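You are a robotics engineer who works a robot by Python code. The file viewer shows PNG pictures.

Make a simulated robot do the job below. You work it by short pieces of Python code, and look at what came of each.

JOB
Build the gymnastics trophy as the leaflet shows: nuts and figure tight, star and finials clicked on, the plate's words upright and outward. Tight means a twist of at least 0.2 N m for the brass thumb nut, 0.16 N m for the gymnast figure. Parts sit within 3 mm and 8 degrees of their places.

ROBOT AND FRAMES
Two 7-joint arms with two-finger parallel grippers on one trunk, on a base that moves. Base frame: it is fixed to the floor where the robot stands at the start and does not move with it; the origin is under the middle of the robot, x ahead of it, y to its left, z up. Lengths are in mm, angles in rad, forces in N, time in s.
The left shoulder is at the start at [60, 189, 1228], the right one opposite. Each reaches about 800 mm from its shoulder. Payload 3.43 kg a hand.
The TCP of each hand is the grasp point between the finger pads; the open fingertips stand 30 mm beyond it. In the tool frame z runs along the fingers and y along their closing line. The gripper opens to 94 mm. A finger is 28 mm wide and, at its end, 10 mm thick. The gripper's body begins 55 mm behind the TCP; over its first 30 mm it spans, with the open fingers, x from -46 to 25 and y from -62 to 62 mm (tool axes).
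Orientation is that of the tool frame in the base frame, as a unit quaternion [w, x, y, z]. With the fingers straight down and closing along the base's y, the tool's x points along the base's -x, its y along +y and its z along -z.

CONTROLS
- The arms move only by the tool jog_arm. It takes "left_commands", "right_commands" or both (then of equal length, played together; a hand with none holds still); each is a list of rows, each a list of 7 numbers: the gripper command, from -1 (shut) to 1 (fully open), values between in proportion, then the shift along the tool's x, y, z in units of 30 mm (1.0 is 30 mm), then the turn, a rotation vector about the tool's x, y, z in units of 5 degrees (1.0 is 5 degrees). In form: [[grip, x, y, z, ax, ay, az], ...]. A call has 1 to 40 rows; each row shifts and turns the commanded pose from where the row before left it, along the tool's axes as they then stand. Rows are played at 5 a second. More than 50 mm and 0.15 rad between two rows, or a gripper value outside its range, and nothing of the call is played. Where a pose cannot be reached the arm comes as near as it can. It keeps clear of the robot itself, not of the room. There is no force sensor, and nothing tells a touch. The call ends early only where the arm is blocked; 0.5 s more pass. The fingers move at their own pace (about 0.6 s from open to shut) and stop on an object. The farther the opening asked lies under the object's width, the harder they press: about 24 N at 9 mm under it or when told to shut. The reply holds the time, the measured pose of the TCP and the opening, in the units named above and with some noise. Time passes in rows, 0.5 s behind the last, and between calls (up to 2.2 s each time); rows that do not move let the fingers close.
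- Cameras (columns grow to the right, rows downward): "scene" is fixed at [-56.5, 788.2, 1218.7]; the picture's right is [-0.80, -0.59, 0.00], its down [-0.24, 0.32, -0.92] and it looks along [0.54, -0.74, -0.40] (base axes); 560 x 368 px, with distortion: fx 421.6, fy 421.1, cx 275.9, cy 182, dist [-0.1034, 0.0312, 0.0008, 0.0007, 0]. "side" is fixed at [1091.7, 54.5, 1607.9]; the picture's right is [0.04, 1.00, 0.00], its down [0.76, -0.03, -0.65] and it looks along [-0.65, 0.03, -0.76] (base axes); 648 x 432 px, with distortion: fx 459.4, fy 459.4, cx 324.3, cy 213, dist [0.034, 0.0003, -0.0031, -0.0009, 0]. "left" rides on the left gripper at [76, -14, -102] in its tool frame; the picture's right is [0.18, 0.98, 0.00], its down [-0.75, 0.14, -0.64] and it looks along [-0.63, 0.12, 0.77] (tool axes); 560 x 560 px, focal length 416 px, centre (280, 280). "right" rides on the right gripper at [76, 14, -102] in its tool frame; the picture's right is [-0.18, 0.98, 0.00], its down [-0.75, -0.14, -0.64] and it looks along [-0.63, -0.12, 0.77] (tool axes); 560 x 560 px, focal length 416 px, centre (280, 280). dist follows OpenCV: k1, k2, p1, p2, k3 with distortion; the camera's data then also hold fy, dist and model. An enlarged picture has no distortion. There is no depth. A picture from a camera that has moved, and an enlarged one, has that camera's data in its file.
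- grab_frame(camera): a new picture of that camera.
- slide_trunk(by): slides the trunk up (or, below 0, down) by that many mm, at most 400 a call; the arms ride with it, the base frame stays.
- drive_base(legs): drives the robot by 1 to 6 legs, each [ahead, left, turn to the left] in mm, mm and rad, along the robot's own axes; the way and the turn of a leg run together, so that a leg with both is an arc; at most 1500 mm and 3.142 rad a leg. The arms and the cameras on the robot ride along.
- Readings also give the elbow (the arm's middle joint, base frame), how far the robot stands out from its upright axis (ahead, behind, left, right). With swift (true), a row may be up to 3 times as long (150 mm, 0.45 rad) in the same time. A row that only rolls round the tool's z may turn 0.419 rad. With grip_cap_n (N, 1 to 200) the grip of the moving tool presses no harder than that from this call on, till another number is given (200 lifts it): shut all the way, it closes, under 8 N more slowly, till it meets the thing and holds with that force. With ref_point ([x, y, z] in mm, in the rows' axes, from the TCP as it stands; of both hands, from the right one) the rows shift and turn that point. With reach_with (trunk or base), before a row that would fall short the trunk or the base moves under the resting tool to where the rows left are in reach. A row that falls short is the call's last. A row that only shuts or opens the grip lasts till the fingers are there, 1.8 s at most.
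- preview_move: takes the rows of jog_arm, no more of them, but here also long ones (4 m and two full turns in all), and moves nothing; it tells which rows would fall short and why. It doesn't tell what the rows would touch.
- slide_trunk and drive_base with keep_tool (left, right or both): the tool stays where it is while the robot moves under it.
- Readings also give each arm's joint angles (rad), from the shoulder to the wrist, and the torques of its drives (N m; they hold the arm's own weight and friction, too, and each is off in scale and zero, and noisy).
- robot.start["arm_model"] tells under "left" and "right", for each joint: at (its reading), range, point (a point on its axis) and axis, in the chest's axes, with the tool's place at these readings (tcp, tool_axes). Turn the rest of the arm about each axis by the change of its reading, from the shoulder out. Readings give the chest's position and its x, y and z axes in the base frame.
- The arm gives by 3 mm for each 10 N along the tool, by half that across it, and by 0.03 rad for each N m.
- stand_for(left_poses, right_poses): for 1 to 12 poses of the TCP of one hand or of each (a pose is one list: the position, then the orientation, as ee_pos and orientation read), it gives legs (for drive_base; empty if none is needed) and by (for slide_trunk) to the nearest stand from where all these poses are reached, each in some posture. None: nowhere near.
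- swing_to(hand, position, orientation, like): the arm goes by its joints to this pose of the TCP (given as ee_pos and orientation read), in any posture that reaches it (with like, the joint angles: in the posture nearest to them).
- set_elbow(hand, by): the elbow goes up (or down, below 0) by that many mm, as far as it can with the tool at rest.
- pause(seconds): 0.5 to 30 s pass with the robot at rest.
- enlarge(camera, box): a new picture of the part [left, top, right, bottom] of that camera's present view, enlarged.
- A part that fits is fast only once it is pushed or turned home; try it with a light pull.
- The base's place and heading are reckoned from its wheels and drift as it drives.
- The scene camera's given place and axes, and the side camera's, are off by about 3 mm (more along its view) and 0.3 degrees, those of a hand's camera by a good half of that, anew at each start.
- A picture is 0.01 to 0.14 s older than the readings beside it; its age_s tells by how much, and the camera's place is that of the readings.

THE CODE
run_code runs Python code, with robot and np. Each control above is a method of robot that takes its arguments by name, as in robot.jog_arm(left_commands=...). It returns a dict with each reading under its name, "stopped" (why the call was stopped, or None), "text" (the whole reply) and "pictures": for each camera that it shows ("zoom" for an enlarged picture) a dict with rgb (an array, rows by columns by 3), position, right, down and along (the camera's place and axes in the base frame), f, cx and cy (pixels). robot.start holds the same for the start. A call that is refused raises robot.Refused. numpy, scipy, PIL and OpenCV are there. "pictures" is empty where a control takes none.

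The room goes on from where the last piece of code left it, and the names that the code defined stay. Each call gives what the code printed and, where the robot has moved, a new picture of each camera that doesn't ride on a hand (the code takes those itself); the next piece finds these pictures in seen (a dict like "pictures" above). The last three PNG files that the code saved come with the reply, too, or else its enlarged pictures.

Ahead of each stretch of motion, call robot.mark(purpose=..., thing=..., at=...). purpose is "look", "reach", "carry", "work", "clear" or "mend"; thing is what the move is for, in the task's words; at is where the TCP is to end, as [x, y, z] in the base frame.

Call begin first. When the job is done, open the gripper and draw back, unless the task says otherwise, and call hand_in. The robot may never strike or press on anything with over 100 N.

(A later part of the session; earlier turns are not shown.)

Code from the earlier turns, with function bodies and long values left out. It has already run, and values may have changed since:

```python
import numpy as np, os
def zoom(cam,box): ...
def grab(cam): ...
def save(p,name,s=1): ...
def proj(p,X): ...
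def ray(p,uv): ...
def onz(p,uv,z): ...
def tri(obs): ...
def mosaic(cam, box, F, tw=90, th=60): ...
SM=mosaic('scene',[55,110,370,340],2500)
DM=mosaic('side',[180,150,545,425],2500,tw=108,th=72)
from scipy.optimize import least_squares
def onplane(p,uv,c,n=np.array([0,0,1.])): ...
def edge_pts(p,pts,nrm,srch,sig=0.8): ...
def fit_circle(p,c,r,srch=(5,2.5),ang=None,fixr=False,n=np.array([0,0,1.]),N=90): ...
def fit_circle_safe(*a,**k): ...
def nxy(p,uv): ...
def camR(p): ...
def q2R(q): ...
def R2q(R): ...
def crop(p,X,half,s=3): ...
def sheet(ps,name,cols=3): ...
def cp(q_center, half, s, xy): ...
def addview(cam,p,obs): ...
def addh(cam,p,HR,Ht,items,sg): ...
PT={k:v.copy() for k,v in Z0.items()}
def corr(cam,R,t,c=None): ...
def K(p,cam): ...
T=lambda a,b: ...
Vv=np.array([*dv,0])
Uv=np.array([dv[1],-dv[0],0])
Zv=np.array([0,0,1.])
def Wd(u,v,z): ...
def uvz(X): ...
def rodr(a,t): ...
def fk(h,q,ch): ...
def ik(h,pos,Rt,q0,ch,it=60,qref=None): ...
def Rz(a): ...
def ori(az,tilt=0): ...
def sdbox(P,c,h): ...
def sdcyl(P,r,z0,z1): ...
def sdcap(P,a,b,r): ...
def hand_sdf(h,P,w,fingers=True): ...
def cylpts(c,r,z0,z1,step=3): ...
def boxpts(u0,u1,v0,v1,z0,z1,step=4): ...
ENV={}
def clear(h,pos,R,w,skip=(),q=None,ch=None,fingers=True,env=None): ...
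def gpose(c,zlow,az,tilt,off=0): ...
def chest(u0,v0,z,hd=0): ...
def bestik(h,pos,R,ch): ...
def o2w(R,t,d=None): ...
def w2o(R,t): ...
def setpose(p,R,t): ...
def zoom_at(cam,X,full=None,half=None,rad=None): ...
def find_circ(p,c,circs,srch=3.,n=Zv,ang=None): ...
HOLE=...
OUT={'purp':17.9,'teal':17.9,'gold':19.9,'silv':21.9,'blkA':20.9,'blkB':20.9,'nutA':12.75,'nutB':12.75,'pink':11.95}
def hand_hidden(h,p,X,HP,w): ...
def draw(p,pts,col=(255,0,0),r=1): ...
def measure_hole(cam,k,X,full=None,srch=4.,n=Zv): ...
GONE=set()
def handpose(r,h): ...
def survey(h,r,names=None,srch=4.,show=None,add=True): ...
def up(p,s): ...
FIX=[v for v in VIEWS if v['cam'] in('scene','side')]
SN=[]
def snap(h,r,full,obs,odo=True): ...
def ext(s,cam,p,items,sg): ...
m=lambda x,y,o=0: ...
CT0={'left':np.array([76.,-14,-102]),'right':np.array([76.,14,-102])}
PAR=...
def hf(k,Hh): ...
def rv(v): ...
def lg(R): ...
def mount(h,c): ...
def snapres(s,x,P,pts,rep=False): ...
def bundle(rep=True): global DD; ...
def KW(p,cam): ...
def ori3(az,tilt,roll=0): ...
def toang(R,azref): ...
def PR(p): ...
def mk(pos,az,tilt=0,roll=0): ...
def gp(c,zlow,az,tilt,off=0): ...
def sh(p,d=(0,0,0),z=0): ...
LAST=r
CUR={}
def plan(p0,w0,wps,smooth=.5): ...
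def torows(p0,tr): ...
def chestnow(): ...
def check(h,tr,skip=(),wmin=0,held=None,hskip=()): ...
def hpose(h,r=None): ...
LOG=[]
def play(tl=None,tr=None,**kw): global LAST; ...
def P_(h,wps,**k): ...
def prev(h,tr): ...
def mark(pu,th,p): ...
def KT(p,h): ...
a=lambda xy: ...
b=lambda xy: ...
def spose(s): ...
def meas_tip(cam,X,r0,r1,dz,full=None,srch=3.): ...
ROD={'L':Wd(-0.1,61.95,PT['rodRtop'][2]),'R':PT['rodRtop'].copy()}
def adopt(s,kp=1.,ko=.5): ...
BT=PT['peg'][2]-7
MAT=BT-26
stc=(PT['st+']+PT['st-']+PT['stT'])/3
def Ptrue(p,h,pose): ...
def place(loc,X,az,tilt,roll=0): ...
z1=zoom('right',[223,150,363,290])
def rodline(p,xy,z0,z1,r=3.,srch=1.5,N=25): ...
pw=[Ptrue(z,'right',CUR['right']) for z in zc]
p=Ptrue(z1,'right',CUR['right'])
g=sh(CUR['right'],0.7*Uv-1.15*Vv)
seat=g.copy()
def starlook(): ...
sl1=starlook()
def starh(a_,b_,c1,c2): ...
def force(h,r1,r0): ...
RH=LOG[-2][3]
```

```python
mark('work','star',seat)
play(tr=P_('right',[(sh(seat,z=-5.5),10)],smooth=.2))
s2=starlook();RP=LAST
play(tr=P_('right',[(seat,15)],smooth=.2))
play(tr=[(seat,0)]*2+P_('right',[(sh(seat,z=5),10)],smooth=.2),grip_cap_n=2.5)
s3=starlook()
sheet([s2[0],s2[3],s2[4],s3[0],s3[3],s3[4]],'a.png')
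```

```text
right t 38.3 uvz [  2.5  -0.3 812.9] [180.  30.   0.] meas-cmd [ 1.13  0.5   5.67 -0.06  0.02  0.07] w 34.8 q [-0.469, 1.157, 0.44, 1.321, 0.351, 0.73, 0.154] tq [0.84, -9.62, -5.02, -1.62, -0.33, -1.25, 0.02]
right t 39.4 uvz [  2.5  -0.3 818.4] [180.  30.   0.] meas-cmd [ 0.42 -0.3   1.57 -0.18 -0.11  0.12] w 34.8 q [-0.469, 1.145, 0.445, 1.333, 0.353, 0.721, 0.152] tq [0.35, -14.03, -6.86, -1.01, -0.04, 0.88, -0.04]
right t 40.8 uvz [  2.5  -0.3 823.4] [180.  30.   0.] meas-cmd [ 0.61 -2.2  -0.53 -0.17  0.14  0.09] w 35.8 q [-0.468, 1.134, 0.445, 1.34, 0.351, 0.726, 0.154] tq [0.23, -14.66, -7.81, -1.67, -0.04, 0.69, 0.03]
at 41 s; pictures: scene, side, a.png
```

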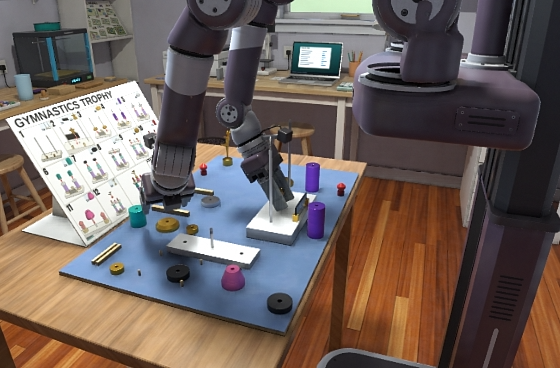

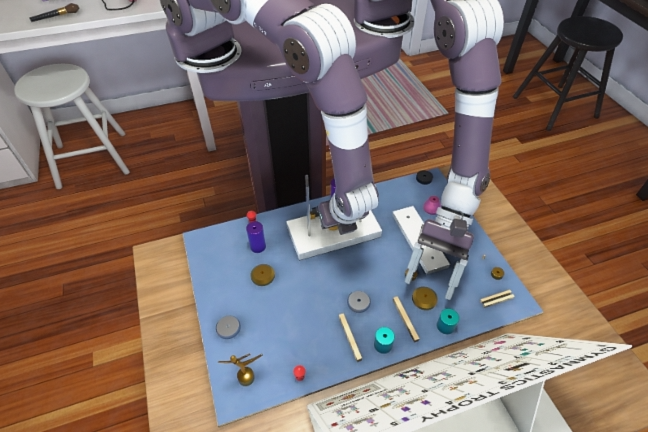

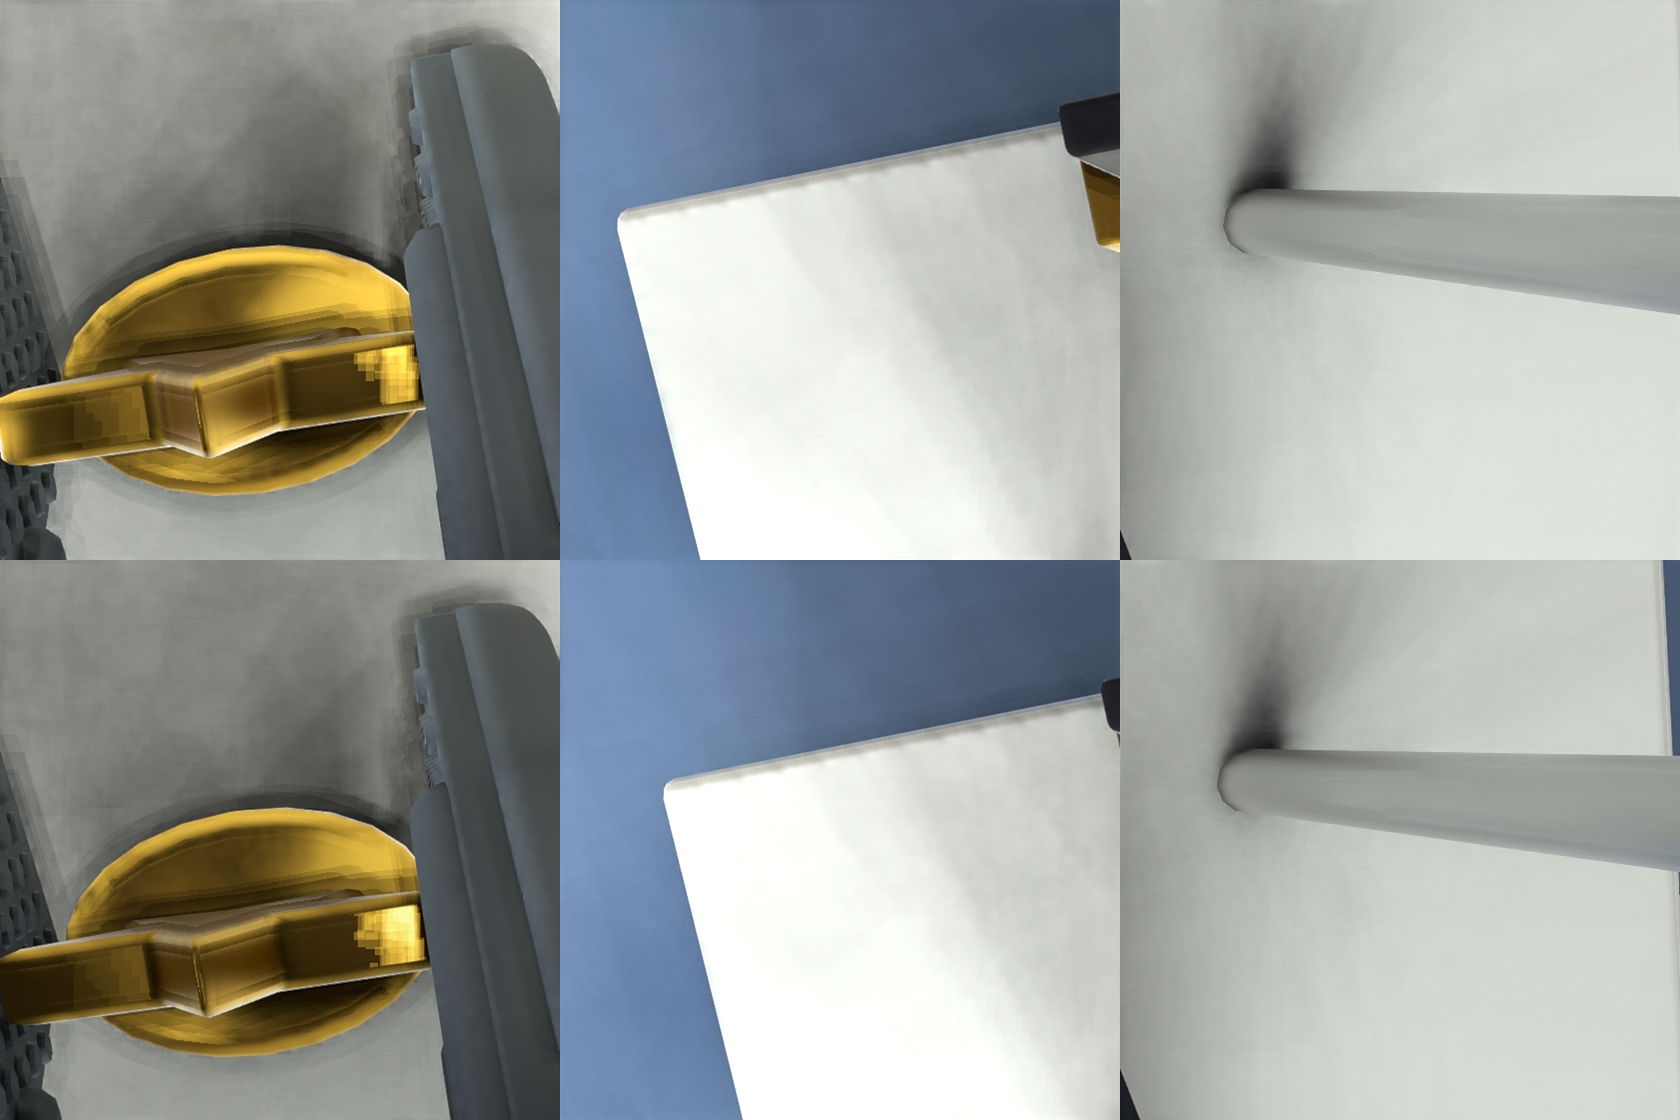

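```python
starh(s2[3],s2[4],(617-560-1,215),(1224-1120,222));print()
pa=Ptrue(s3[3],'right',sh(seat,z=5));pb=Ptrue(s3[4],'right',sh(seat,z=5));A=uvz(onz(pa,(661-560,782-560),BT-.7));B=uvz(onz(pb,(1217-1120,782-560),BT));print(A,B,(B-A)[1])
th=np.linspace(0,2*np.pi,60)
def ell(c,az,z,a=16.7,b=10.65):
    e1=ori(az,0)[:,0];e2=np.cross(Zv,e1);return np.array([c[0],c[1],z])+b*np.cos(th)[:,None]*e1+a*np.sin(th)[:,None]*e2
ims=[]
for s_ in(sl1,s2,s3):
    p=crop(K(s_[2],'side'),PT['peg']+[0,0,-3],50,6);ims.append(draw(p,proj(p,ell(PT['peg'],180,BT))))
for P0,cam in((DM,'side'),(SM,'scene')):
    p=crop(K(P0,cam),np.array([*stc[:2],MAT+5]),60,5);ims.append(draw(p,proj(p,ell(stc,83.3,MAT))))
p=crop(K(DM,'side'),PT['peg']+[0,0,-3],30,10);ims.append(draw(p,proj(p,ell(PT['peg'],180,BT,3,3))))
sheet(ims,'a.png')
```

```text
0 [-57.2  -99.44 782.95] [ -0.7   58.92 783.65] 158.36
1 [ -57.48 -100.15  781.95] [ -0.63  59.2  782.65] 159.36
2 [ -57.77 -100.87  780.95] [ -0.56  59.49 781.65] 160.35

[-57.14708414 -98.44349907 782.94519733] [ -0.4475031   59.69920028 783.64519733] 158.142699350324
at 41 s; pictures: a.png
```

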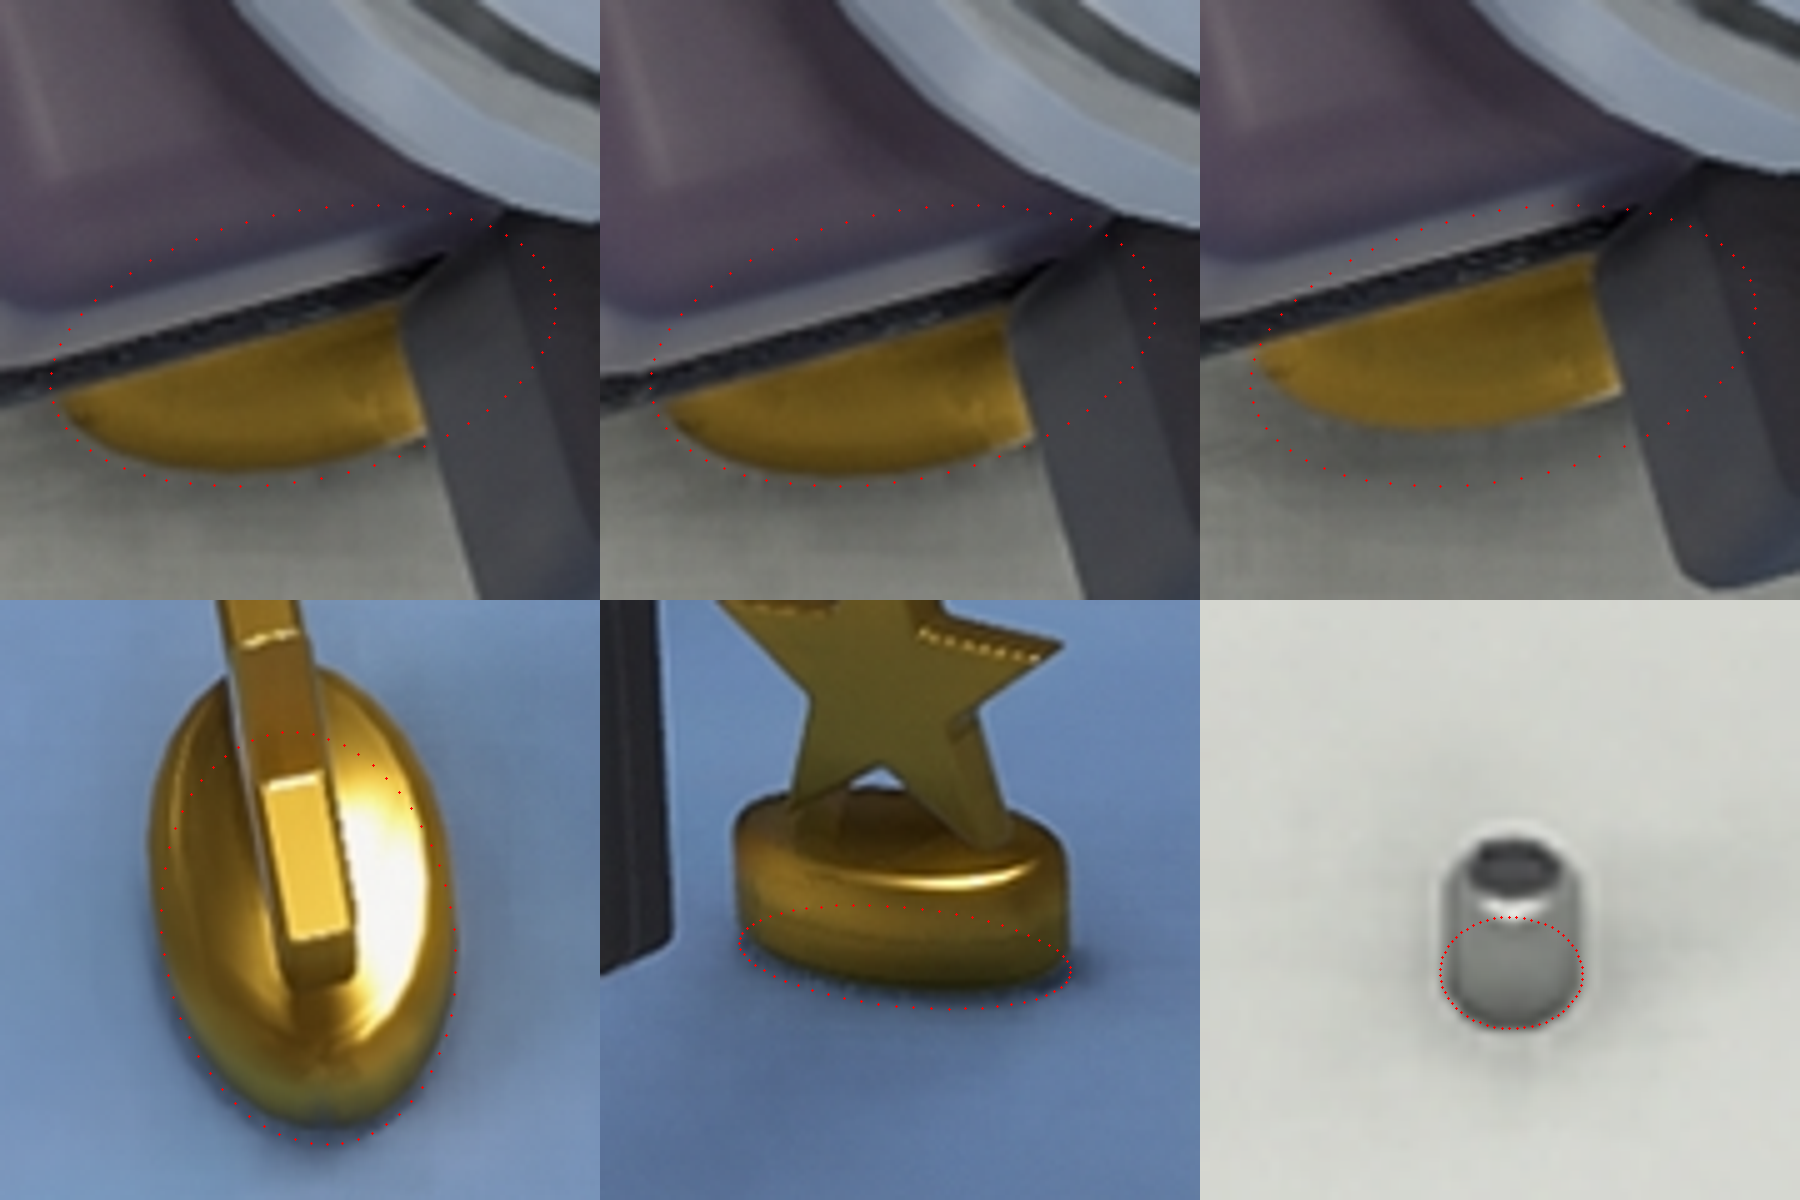

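```python
mark('work','star',seat)
seat=sh(seat,0.2*Uv+0.3*Vv)
play(tr=P_('right',[(sh(seat,z=10),25),(sh(seat,z=10.01),.05),(sh(seat,z=-8),18)],smooth=.3),grip_cap_n=200)
s2=starlook();print(force('right',LAST,RH))
p=crop(K(s2[2],'side'),PT['peg']+[0,0,-3],50,6)
sheet([s2[0],s2[3],s2[4],draw(p,proj(p,ell(PT['peg'],180,BT)))],'a.png',2)
```

```text
right t 43.0 uvz [  2.7   0.  810.4] [180.  30.   0.] meas-cmd [ 0.02 -0.24  7.07 -0.07  0.24  0.04] w 35.0 q [-0.466, 1.164, 0.438, 1.312, 0.347, 0.735, 0.155] tq [0.58, -9.0, -4.61, -2.69, -0.24, -2.83, -0.05]
[-4.  -0.8 26.3]
at 43 s; pictures: scene, side, a.png
```

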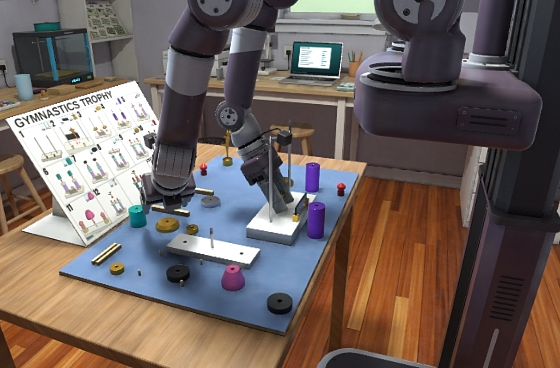

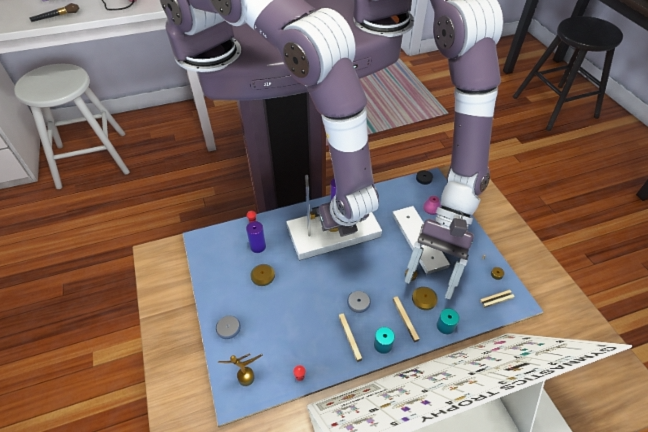

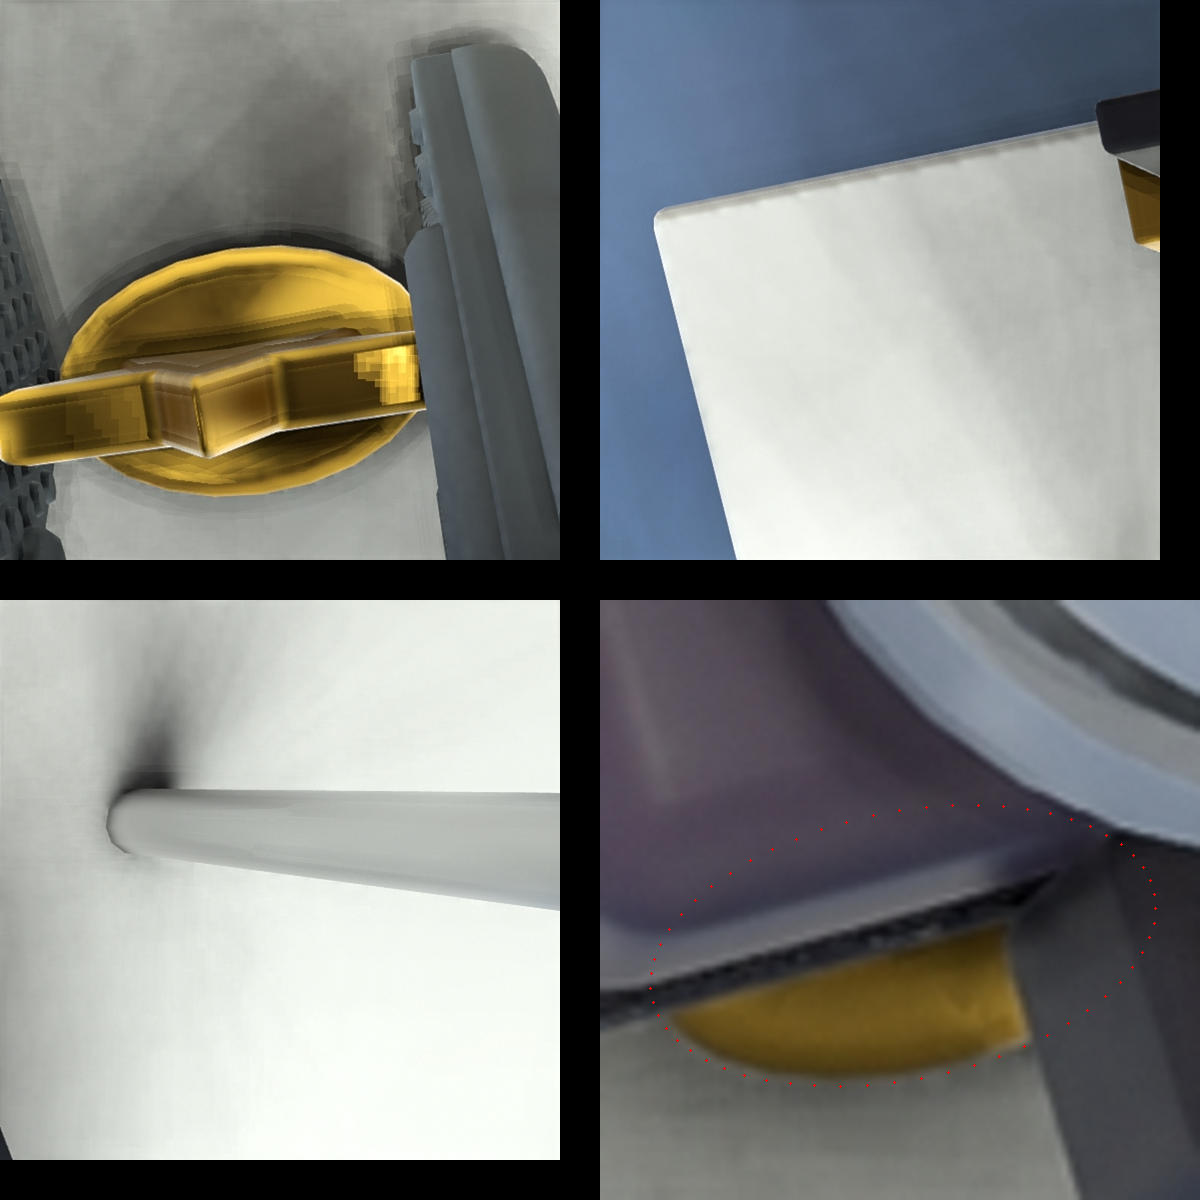

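```python
play(tr=P_('right',[(sh(seat,z=-1.2),15)],smooth=.2))
s2b=starlook()
play(tr=[(sh(seat,z=-1.2),0)]*2+P_('right',[(sh(seat,z=4),10)],smooth=.2),grip_cap_n=1)
s3=starlook();p=crop(K(s3[2],'side'),PT['peg']+[0,0,-3],50,6)
sheet([s2b[0],s3[0],draw(p,proj(p,ell(PT['peg'],180,BT)))],'a.png',3)
```

```text
right t 43.9 uvz [  2.7   0.  817.2] [180.  30.   0.] meas-cmd [-0.08 -0.24  0.17  0.02  0.   -0.07] w 34.7 q [-0.469, 1.152, 0.445, 1.325, 0.353, 0.723, 0.15] tq [0.03, -15.21, -6.94, -0.38, -0.23, 0.89, 0.06]
right t 45.2 uvz [  2.7   0.  822.4] [180.  30.   0.] meas-cmd [-0.68  0.16  0.17 -0.25 -0.2   0.28] w 35.9 q [-0.473, 1.138, 0.449, 1.337, 0.353, 0.721, 0.157] tq [-0.01, -15.4, -7.47, -0.8, 0.11, 1.21, -0.03]
at 45 s; pictures: scene, side, a.png
```

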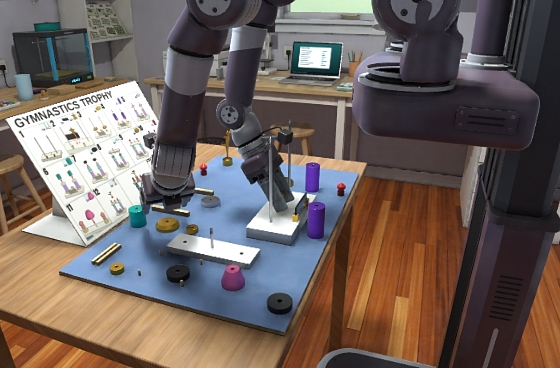

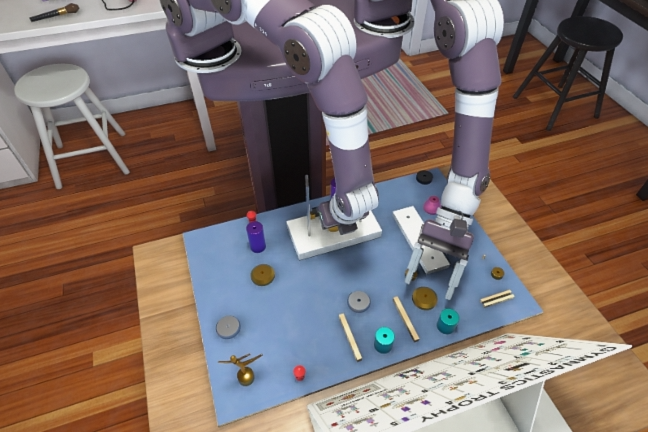

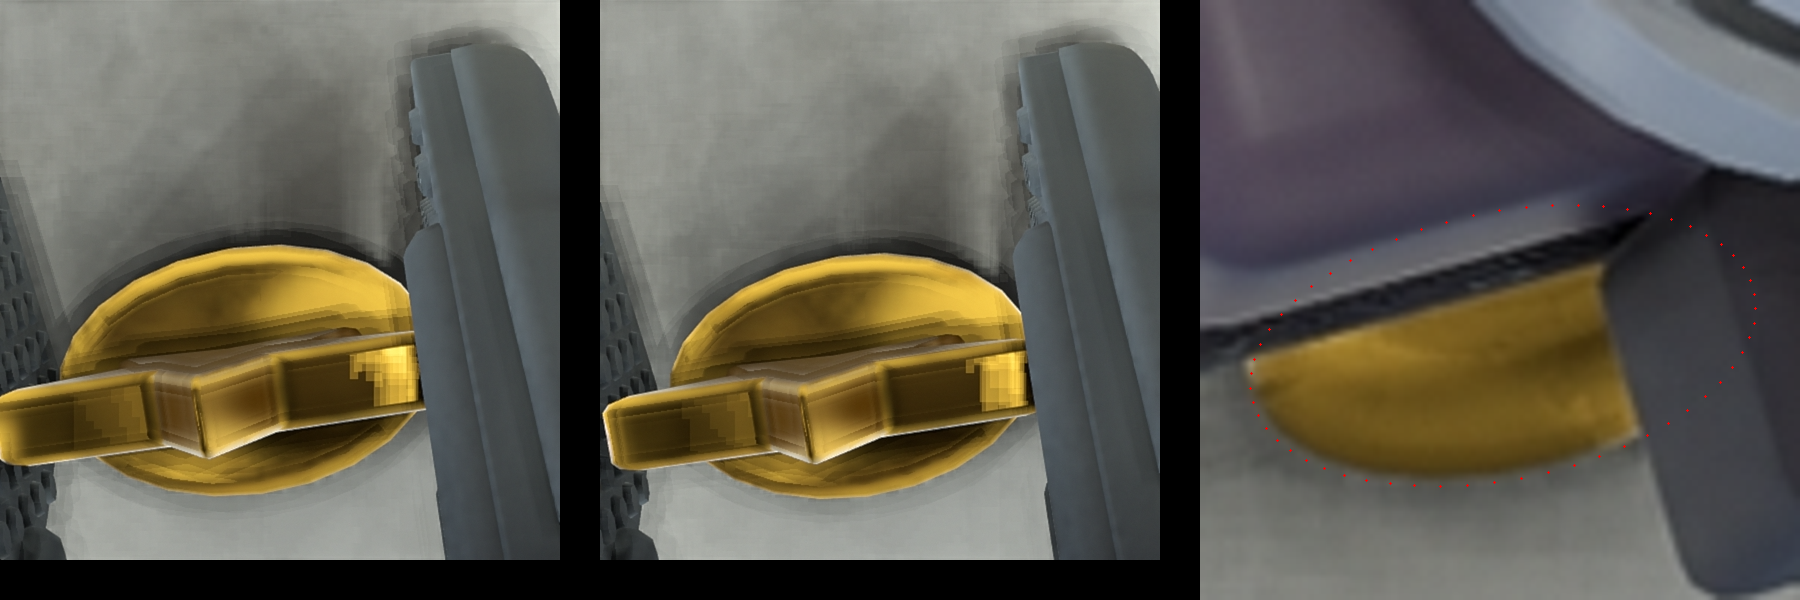

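```python
def corner(p,X,d1,d2,l=(4,22)):
    Ls=[]
    for d in(d1,d2):
        pts=proj(p,X+np.linspace(*l,30)[:,None]*d);t=pts[-1]-pts[0];t/=np.linalg.norm(t)
        E,w=edge_pts(p,pts,np.tile([t[1],-t[0]],(30,1)),14);Y=onplane(p,E,X);Ls.append(np.median((Y-X)@np.cross(Zv,d))*np.cross(Zv,d))
    return X+Ls[0]+Ls[1]
for nm,s_,c in(('press',s2,-8),('eased',s2b,-1.2),('pull',s3,4)):
    pose=sh(seat,z=max(c,-1.2))
    A=corner(Ptrue(s_[3],'right',pose),Wd(-57.2,-99.3,BT-.7),Uv,Vv)
    f=fit_circle(Ptrue(s_[4],'right',pose),Wd(-.5,62,BT),3,srch=(8,4),ang=[(16.7-90-50,16.7-90+50)],fixr=True)
    print(nm,uvz(A).round(2),uvz(f['c']).round(2),(uvz(f['c'])-uvz(A))[1].round(2))
print(force('right',LAST,RH),force('right',LAST,LOG[-4][3]),LOG[-4][3]['clock'])
```

```text
press [-57.27 -98.93 782.95] [ -0.2   62.   783.65] 160.93
eased [-57.46 -99.21 782.95] [ -0.27  61.99 783.65] 161.2
pull [ -56.89 -100.15  782.95] [  0.64  62.57 783.65] 162.72
[ 1.   1.2 -3.5] [ 1.7  0.2 -2.9] 40.8
at 45 s; pictures: none, as the robot has not moved
```

```python
MAT=BT-25.2
ENV['star']=np.vstack([boxpts(-3,3,-17.5,17.5,BT+10,BT+46),boxpts(-11,11,-17,17,BT,BT+11)])
ENV['goldA']=cylpts(PT['goldA'],27,MAT,MAT+14);ENV['goldB']=cylpts(PT['goldB'],27,MAT,MAT+14)
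c=CUR['right'].copy();out=sh(c,55*Uv,70)
mark('clear','star',out)
tr=[(c,48)]+plan(c,48,[(sh(c,10*Uv,25),90),(out,160)],smooth=.4);check('right',tr)
gB=gp(PT['goldB'],MAT+.8,100,45);gG=gp(PT['goldA'],MAT+.8,315,45)
tr2=plan(out,48,[(mk(Wd(85,-130,900),140,38),200,72),(sh(gB,z=70),160),(sh(gB,z=35),100)],smooth=.6)
tr=[(c,48)]+plan(c,48,[(sh(c,10*Uv,25),90),(out,160),(mk(Wd(90,-130,905),140,38),200,72),(sh(gB,z=70),160),(sh(gB,z=35),100)],smooth=.5);check('right',tr)
tl=P_('left',[(sh(gG,z=10),70),(gG,40)],smooth=.4);check('left',tl,skip=('goldA',))
```

```text
right 7 rows; ik err 0.0 margin 0.06 [-0.41  1.24 -0.05  1.56  0.26  0.9   0.2 ] {'base': (5.9, 'tip', 0), 'star': (6.0, 'fing', 1)}
right 20 rows; ik err 0.0 margin 0.01 [0.46 1.43 0.   1.67 0.91 0.81 0.05] {'base': (5.9, 'tip', 0), 'star': (6.0, 'fing', 1), 'rodR': (20.5, 'tip', 5), 'purpB': (13.5, 'tip', 17)}
left 6 rows; ik err 0.0 margin 0.33 [0.08 1.06 1.21 0.53 1.9  0.61 0.47] {'tealA': (6.1, 'tip', 2)}
at 45 s; pictures: none, as the robot has not moved
```

```python
prev('right',tr)
mark('clear','star',sh(gB,z=35))
play(tr=tr,grip_cap_n=200)
zs=zoom_at('scene',PT['peg']+[0,0,15]);zd=zoom_at('side',PT['peg']+[0,0,15])
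mark('reach','gold cap',gG)
play(tl=tl+[(gG,0)])
sheet([zs,zd,grab('left'),grab('right')],'a.png',2)
```

```text
preview every row is in reach
right t 50.7 uvz [  56.3 -197.6  825.4] [100.  45.   0.] meas-cmd [-0.74 -1.04  0.94  0.06 -0.04  0.18] w 72.0 q [0.454, 1.215, 0.417, 1.417, 0.876, 0.84, 0.103] tq [-0.21, -14.39, -6.77, -0.75, 0.12, 0.88, -0.01]
left t 53.1 uvz [213.5 126.6 790.4] [315.  45.   0.] meas-cmd [ 2.26 -0.9   0.74  0.02 -0.09  0.13] w 50.2 q [0.084, 1.093, 1.016, 0.775, 2.016, 0.644, 0.33] tq [0.63, -12.84, -6.75, -2.54, 0.2, 0.82, 0.04]
at 53 s; pictures: scene, side, a.png
```

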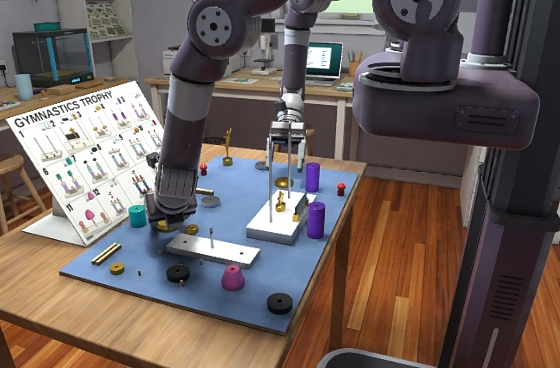

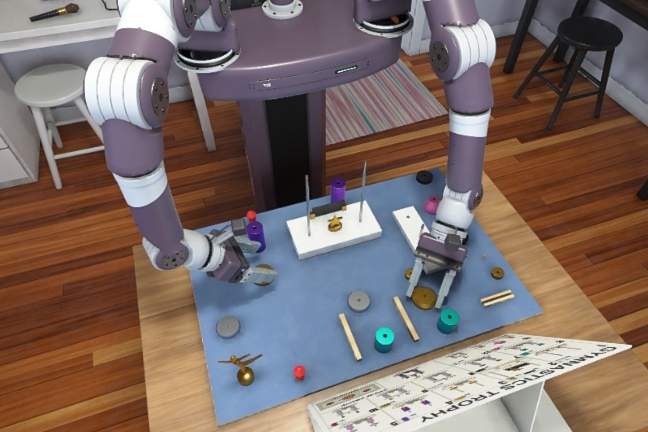

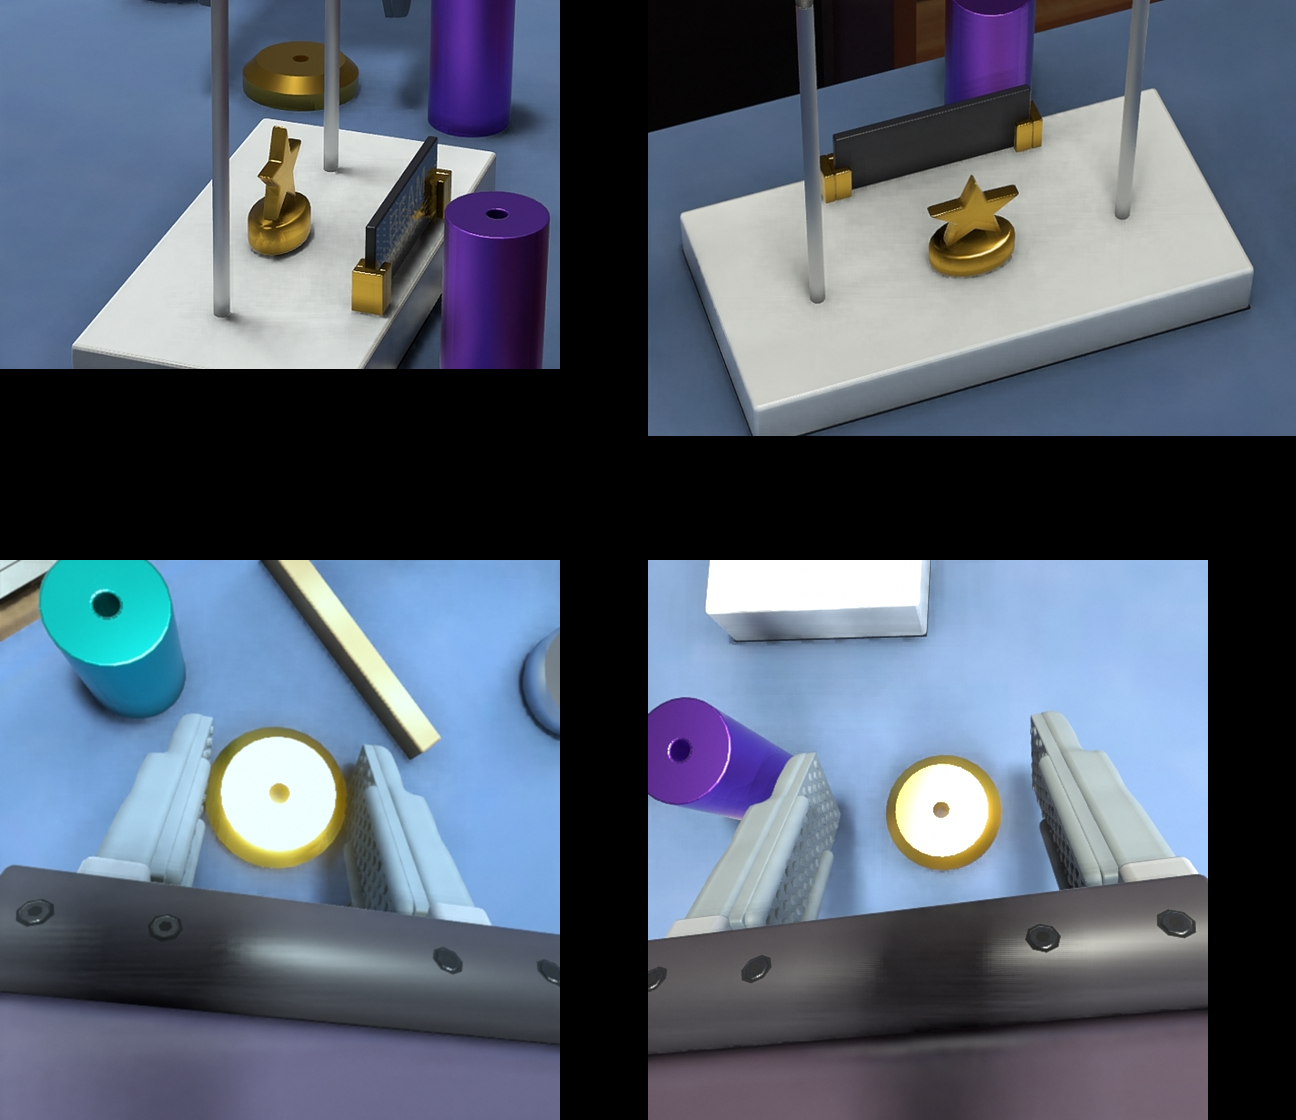

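```python
GONE.add('goldA')
FIX[1]['obs']['rodLtop']=(nxy(DM,cp((1004,75),50,5,(257,181))),.5/2500)
z=zoom_at('scene',ROD['L']);p=crop(K(z,'scene'),ROD['L'],25,10);pz=draw(p,proj(p,ell(ROD['L'],0,ROD['L'][2],2,2)))
z2=zoom_at('side',ROD['L']);p2=crop(K(z2,'side'),ROD['L'],25,10);pz2=draw(p2,proj(p2,ell(ROD['L'],0,ROD['L'][2],2,2)))
HH={'gold':14,'purp':70,'silv':12,'teal':40,'blkA':11,'blkB':11,'nutA':11,'nutB':11,'pink':32}
def inhand(h,k,loc,srch=2.5,full=None,ang=None):
    """top-hole centre of the held part in the tool frame (depth from its rim's known size)"""
    t,R=PR(CUR[h]);X=t+R@loc;kk=k[:4];full=full or grab(h)
    uv=proj(Ptrue(full,h,CUR[h]),X);hw=max(47,(OUT[kk]+8)*416/np.linalg.norm(loc-CT0[h]))
    z=zoom(h,np.round([uv[0]-hw,uv[1]-hw,uv[0]+hw,uv[1]+hw]));p=Ptrue(z,h,CUR[h])
    c,s_=find_circ(p,X,[(HOLE[kk],0),(OUT[kk],0)],srch);sc=p['f']/((c-p['position'])@p['along'])
    f=fit_circle(p,c,HOLE[kk],srch=(.5*sc,.3*sc));o=fit_circle(p,c,OUT[kk],srch=(.6*sc,.35*sc),ang=ang)
    l=R.T@(o['c']-t);print('  inhand',k,l.round(2),'hole-rim',(f['c']-o['c'])[:2].round(2),'r %.2f %.2f res %.2f %.2f'%(f['r'],o['r'],f['res'],o['res']))
    return l,draw(draw(p,f['E']),o['E']),o
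t,R=PR(CUR['left']);locA,im,o=inhand('left','goldA',R.T@(PT['goldA']-t));print((R.T@(PT['goldA']-t)).round(2))
sheet([pz,pz2,im],'a.png')
def prehover(h,loc,k,rod,az,tilt,back=36,up=8):
    X=ROD[rod]+[0,0,HH[k[:4]]+up]-back*ori(az,0)[:,0];return place(loc,X,az,tilt)
def heldc(h,loc,k,r): t,R=PR(CUR[h]);return (loc,R.T,(r,HH[k[:4]]))
ph=prehover('left',locA,'goldA','L',240,45)
tl=P_('left',[(sh(gG,z=20),70),(sh(gG,z=80),200),(sh(ph,-40*ori(240,0)[:,0],5),200),(ph,110)],smooth=.6)
check('left',tl,skip=('goldA',),wmin=50,held=heldc('left',locA,'goldA',25))
dn=place(locA,np.array([*ROD['L'][:2],BT+14]),240,45);print(clear('left',*PR(dn),62,skip=('base','goldA')),clear('left',*PR(dn),62,env={'r':ENV['rodL']}))
```

```text
inhand goldA [-5.27  0.1  19.98] hole-rim [ 0.02 -0.  ] r 3.70 20.01 res 0.02 0.03
[-4.62  0.   20.62]
left 18 rows; ik err 0.7 margin 0.00 [0.09 0.82 0.01 2.11 0.81 0.92 0.21] {'nutA': (12.8, 'fing', 0), 'tealA': (12.8, 'tip', 2), 'held-rodL': (11.2, 17)}
(7.8, 'rodL', 'cam') (7.8, 'r', 'cam')
at 53 s; pictures: a.png
```

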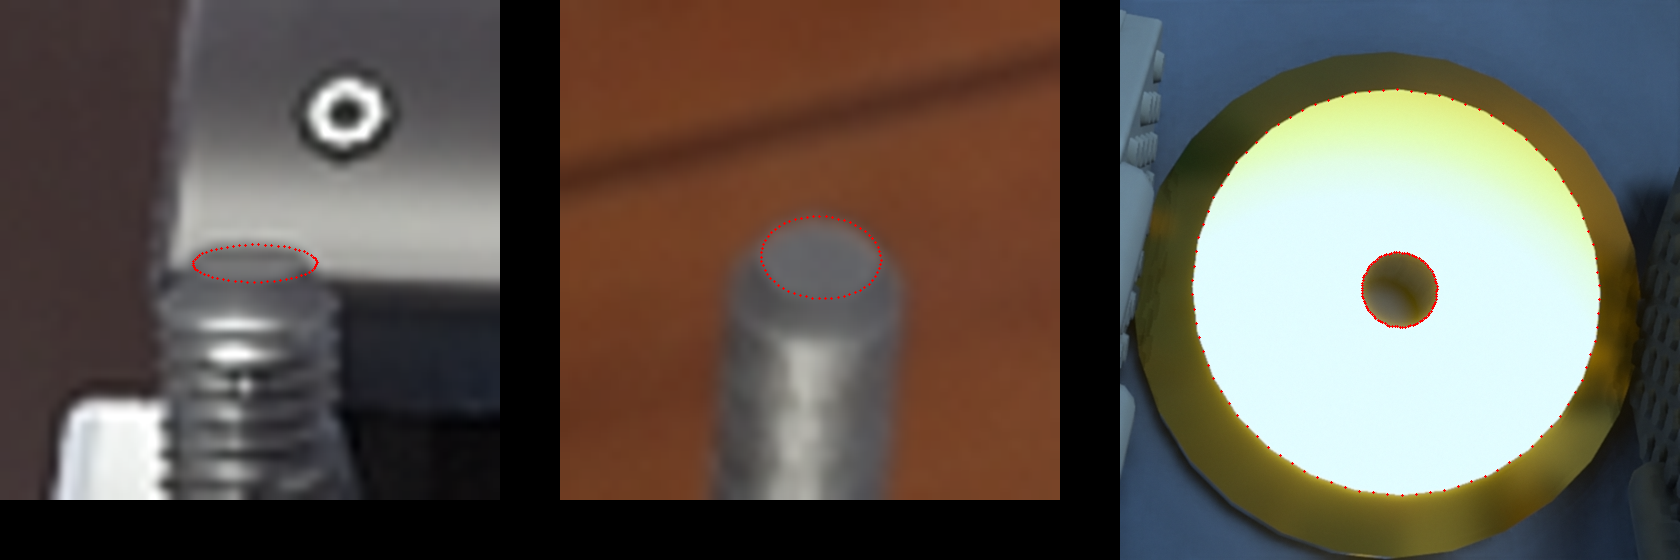

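```python
AZL=248
ph=prehover('left',locA,'goldA','L',AZL,45);dn=place(locA,np.array([*ROD['L'][:2],BT+14]),AZL,45)
print({k:clear('left',*PR(dn),62,env={k:ENV[k]}) for k in('slots','plate','star','purpA','deck','rodL','rodR')})
tl=P_('left',[(sh(gG,z=20),70),(sh(gG,z=80),200),(sh(ph,-40*ori(AZL,0)[:,0],5),200),(ph,110)],smooth=.6)
check('left',tl,skip=('goldA',),wmin=50,held=heldc('left',locA,'goldA',25))
pv=robot.preview_move(left_commands=torows(CUR['left'],tl+plan(ph,0,[(sh(dn,z=199),100),(dn,200)])))['text'];print(pv)
if 'every row' in pv:
    mark('carry','gold cap',dn);play(tl=tl)
    l2,im,o=inhand('left','goldA',locA)
    full=grab('left');z=zoom_at('left',ROD['L'],full);p=Ptrue(z,'left',CUR['left'])
    c,s_=find_circ(p,ROD['L'],[(1.9,0),(3,-1.6)],3);print(uvz(c),s_)
    sheet([full,im,draw(draw(p,proj(p,ell(c,0,c[2],1.9,1.9))),proj(p,ell(c,0,c[2]-1.6,3,3)))],'a.png')
```

```text
{'slots': (12.0, 'slots', 'tip'), 'plate': (17.0, 'plate', 'tip'), 'star': (19.7, 'star', 'tip'), 'purpA': (31.9, 'purpA', 'tip'), 'deck': (42.3, 'deck', 'box'), 'rodL': (8.0, 'rodL', 'cam'), 'rodR': (91.7, 'rodR', 'tip')}
left 17 rows; ik err 0.0 margin 0.05 [0.13 0.75 0.1  2.15 0.94 0.86 0.16] {'nutA': (12.8, 'fing', 0), 'tealA': (12.8, 'tip', 2), 'held-rodL': (11.3, 16)}
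every row is in reach
left t 57.2 uvz [  17.4  104.9 1014.1] [248.  45.   0.] meas-cmd [ 0.71 -0.74  1.77  0.5  -0.15 -0.03] w 50.1 q [0.127, 0.431, 0.651, 1.815, 0.883, 0.922, 0.267] tq [0.61, -9.07, -6.97, -1.73, 0.2, 0.91, -0.01]
  inhand goldA [-5.28  0.09 19.97] hole-rim [-0.02  0.  ] r 3.73 20.00 res 0.01 0.03
[  0.22661404  63.48747023 974.28055319] 3.0836570753773853
at 57 s; pictures: scene, side, a.png
```

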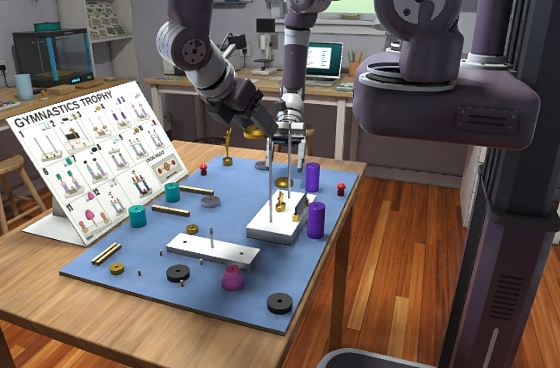

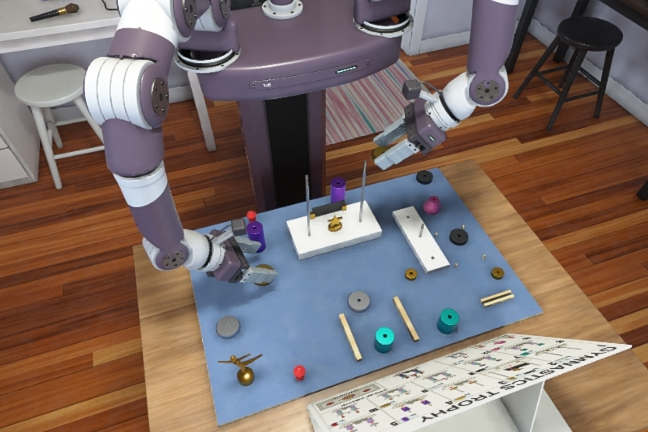

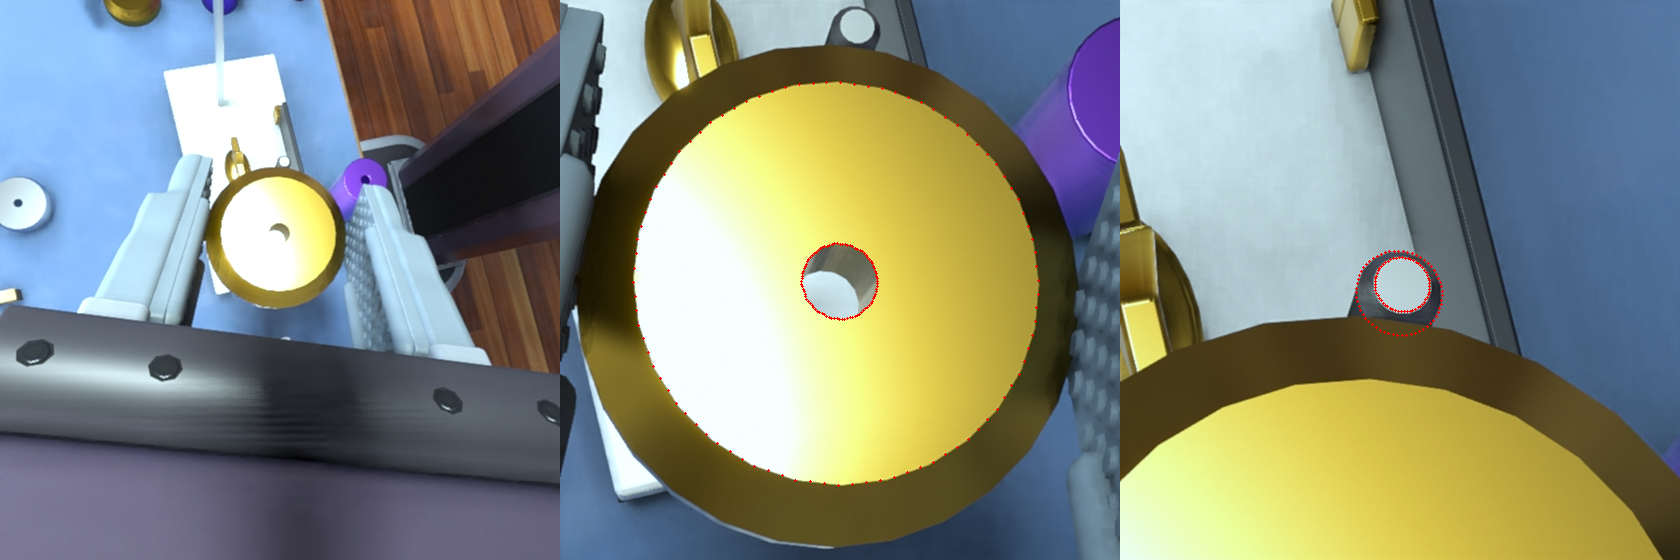

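```python
PT['rodLtop']=ROD['L'].copy()
def tipobs(h,rod,full,X=None):
    X=ROD[rod] if X is None else X
    z=zoom_at(h,X,full);p=Ptrue(z,h,CUR[h]);c,s_=find_circ(p,X,[(1.9,0),(3,-1.6)],3);sc=p['f']/((c-p['position'])@p['along'])
    f=fit_circle(p,c,1.85,srch=(.3*sc,.2*sc));print('  tip d',(uvz(f['c'])-uvz(X))[:2].round(2),'r %.2f res %.2f'%(f['r'],f['res']))
    return (nxy(z,f['uv']),.0006),draw(p,f['E'])
def holeobs(h,full,names,held=None):
    ob={};ims=[];pw=Ptrue(full,h,CUR[h]);t,R=PR(CUR[h])
    for k in names:
        X=PT[k];uv=proj(pw,X)
        if k in GONE or (X-pw['position'])@pw['along']<30 or not(12<uv[0]<548 and 12<uv[1]<548): continue
        if hand_hidden(h,pw,X,(R,t),LAST[h+'_width']): continue
        if held is not None:
            cc=t+R@held[0];Y=onz(pw,uv,cc[2])
            if np.linalg.norm(Y-cc)<held[1]+3: continue
        kk=k[:4];z=zoom_at(h,X,full,rad=OUT.get(kk,6)+6);p=Ptrue(z,h,CUR[h])
        c,s_=find_circ(p,X,[(HOLE[kk],0)]+([(OUT[kk],0)] if kk in OUT else []),4);sc=p['f']/((c-p['position'])@p['along'])
        f=fit_circle_safe(p,c,HOLE[kk],srch=(max(2,.5*sc),max(1.5,.3*sc)))
        if f is None: continue
        good=f['res']<.1 and abs(f['r']-HOLE[kk])<.35 and s_>1.8 and len(f['E'])>60
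        print('  ',k,'d',(uvz(f['c'])-uvz(X))[:2].round(2),'r %.2f res %.2f sc %.1f'%(f['r'],f['res'],s_),good)
        if good: ob[k]=(nxy(z,f['uv']),(.2 if kk in('purp','teal','nutA','nutB') else .12)/np.linalg.norm(X-pw['position']))
    return ob
ALLH=[k for k in PT if k[:4] in HOLE]
def localize(h,full,ob,keep=False):
    s=dict(h=h,HR=q2R(LAST[h+'_orientation']),Ht=np.array(LAST[h+'_ee_pos'],float),CR=camR(full),Ct=np.array(full['position'],float),obs=ob,odo=True,ext=[],x=np.zeros(6))
    t,R=PR(CUR[h])
    def f(x):
        r,(Rw,tw),_=snapres(s,x,PAR,PT);r=r.copy();r[3:6]*=.75;r[9:12]*=.75
        return np.r_[r,(tw-t)/.8,lg(R.T@Rw)/.003]
    so=least_squares(f,np.zeros(6),loss='soft_l1',f_scale=2,x_scale='jac');s['x']=so.x;snapres(s,so.x,PAR,PT,True)
    if keep: SN.append(s)
    return s
ob=holeobs('left',full,ALLH,(l2,25));ob['rodLtop'],im=tipobs('left','L',full)
s=localize('left',full,ob);print((spose(s)-CUR['left']).round(2))
# cross-check with the fixed cameras
t,R=PR(spose(s));X=t+R@l2
ims=[]
for cam in('scene','side'):
    p=crop(K(zoom_at(cam,X),cam),X,90,3);ims.append(draw(draw(draw(p,proj(p,ell(X,0,X[2],20,20))),proj(p,ell(X,0,X[2]-14,25,25))),proj(p,ell(X,0,X[2],3.7,3.7))))
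sheet(ims,'a.png')
```

```text
purpA d [-0.19  2.05] r 3.79 res 0.05 sc 3.0 True
   silvA d [-1.03  0.  ] r 3.70 res 0.02 sc 3.0 True
  tip d [0.35 1.57] r 1.99 res 0.01
left dx [0.0001 0.0014 0.0015] [-0.8  -0.56 -1.04] cam [ 0.04 -0.29  0.7 ] err [0.21 0.01 0.09]
[-0.1  -1.3   0.72  0.44 -0.07  0.04]
at 57 s; pictures: a.png
```

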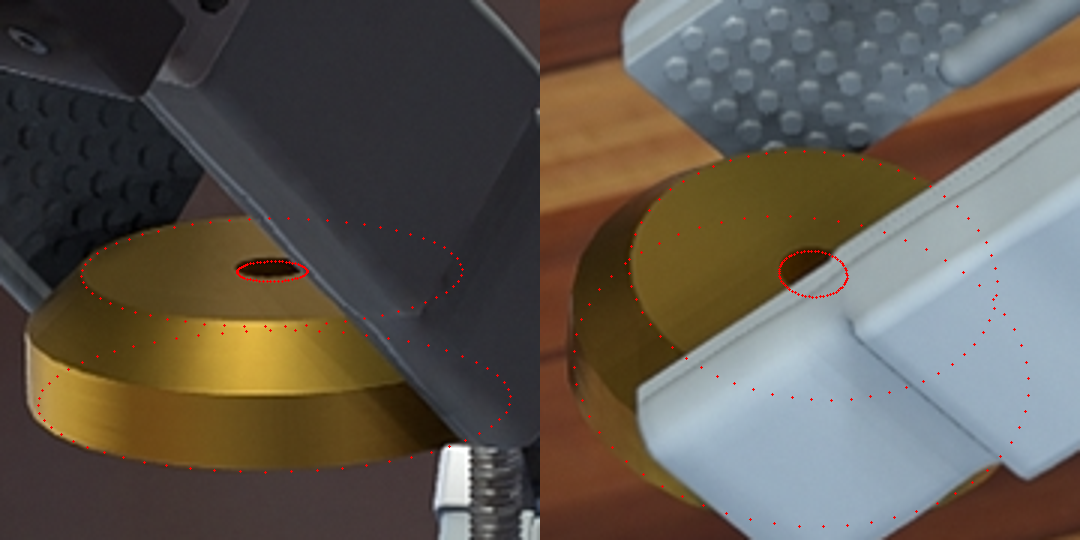

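```python
adopt(s,1,.6)
def fixdepth(h,loc,r_meas,r_true):
    tm=mount(h,PAR['M'+h])[1];return tm+(loc-tm)*r_true/r_meas
locA=fixdepth('left',l2,20.0,19.93)
on=place(locA,ROD['L']+[0,0,14],AZL,45);dn=place(locA,np.array([*ROD['L'][:2],BT+14]),AZL,45)
play(tl=P_('left',[(sh(on,z=7),70),(sh(on,z=3),15),(sh(on,z=-9),25)],smooth=.4))
l3,im,o=inhand('left','goldA',locA)
t,R=PR(CUR['left']);z=zoom_at('left',t+R@locA)
sheet([im,z],'a.png')
```

```text
adopt left [-0.1  -1.3   0.72  0.44 -0.07  0.04]
left t 59.6 uvz [  3.8  71.5 996.6] [248.  45.   0.] meas-cmd [ 0.77  1.33 -0.84 -0.18  0.12 -0.17] w 50.1 q [0.03, 0.449, 0.71, 1.812, 1.007, 0.866, 0.208] tq [0.74, -9.46, -7.15, -1.47, 0.2, 0.69, 0.05]
  inhand goldA [-5.    0.05 19.55] hole-rim [-0.01 -0.01] r 3.69 19.93 res 0.02 0.03
at 60 s; pictures: scene, side, a.png
```

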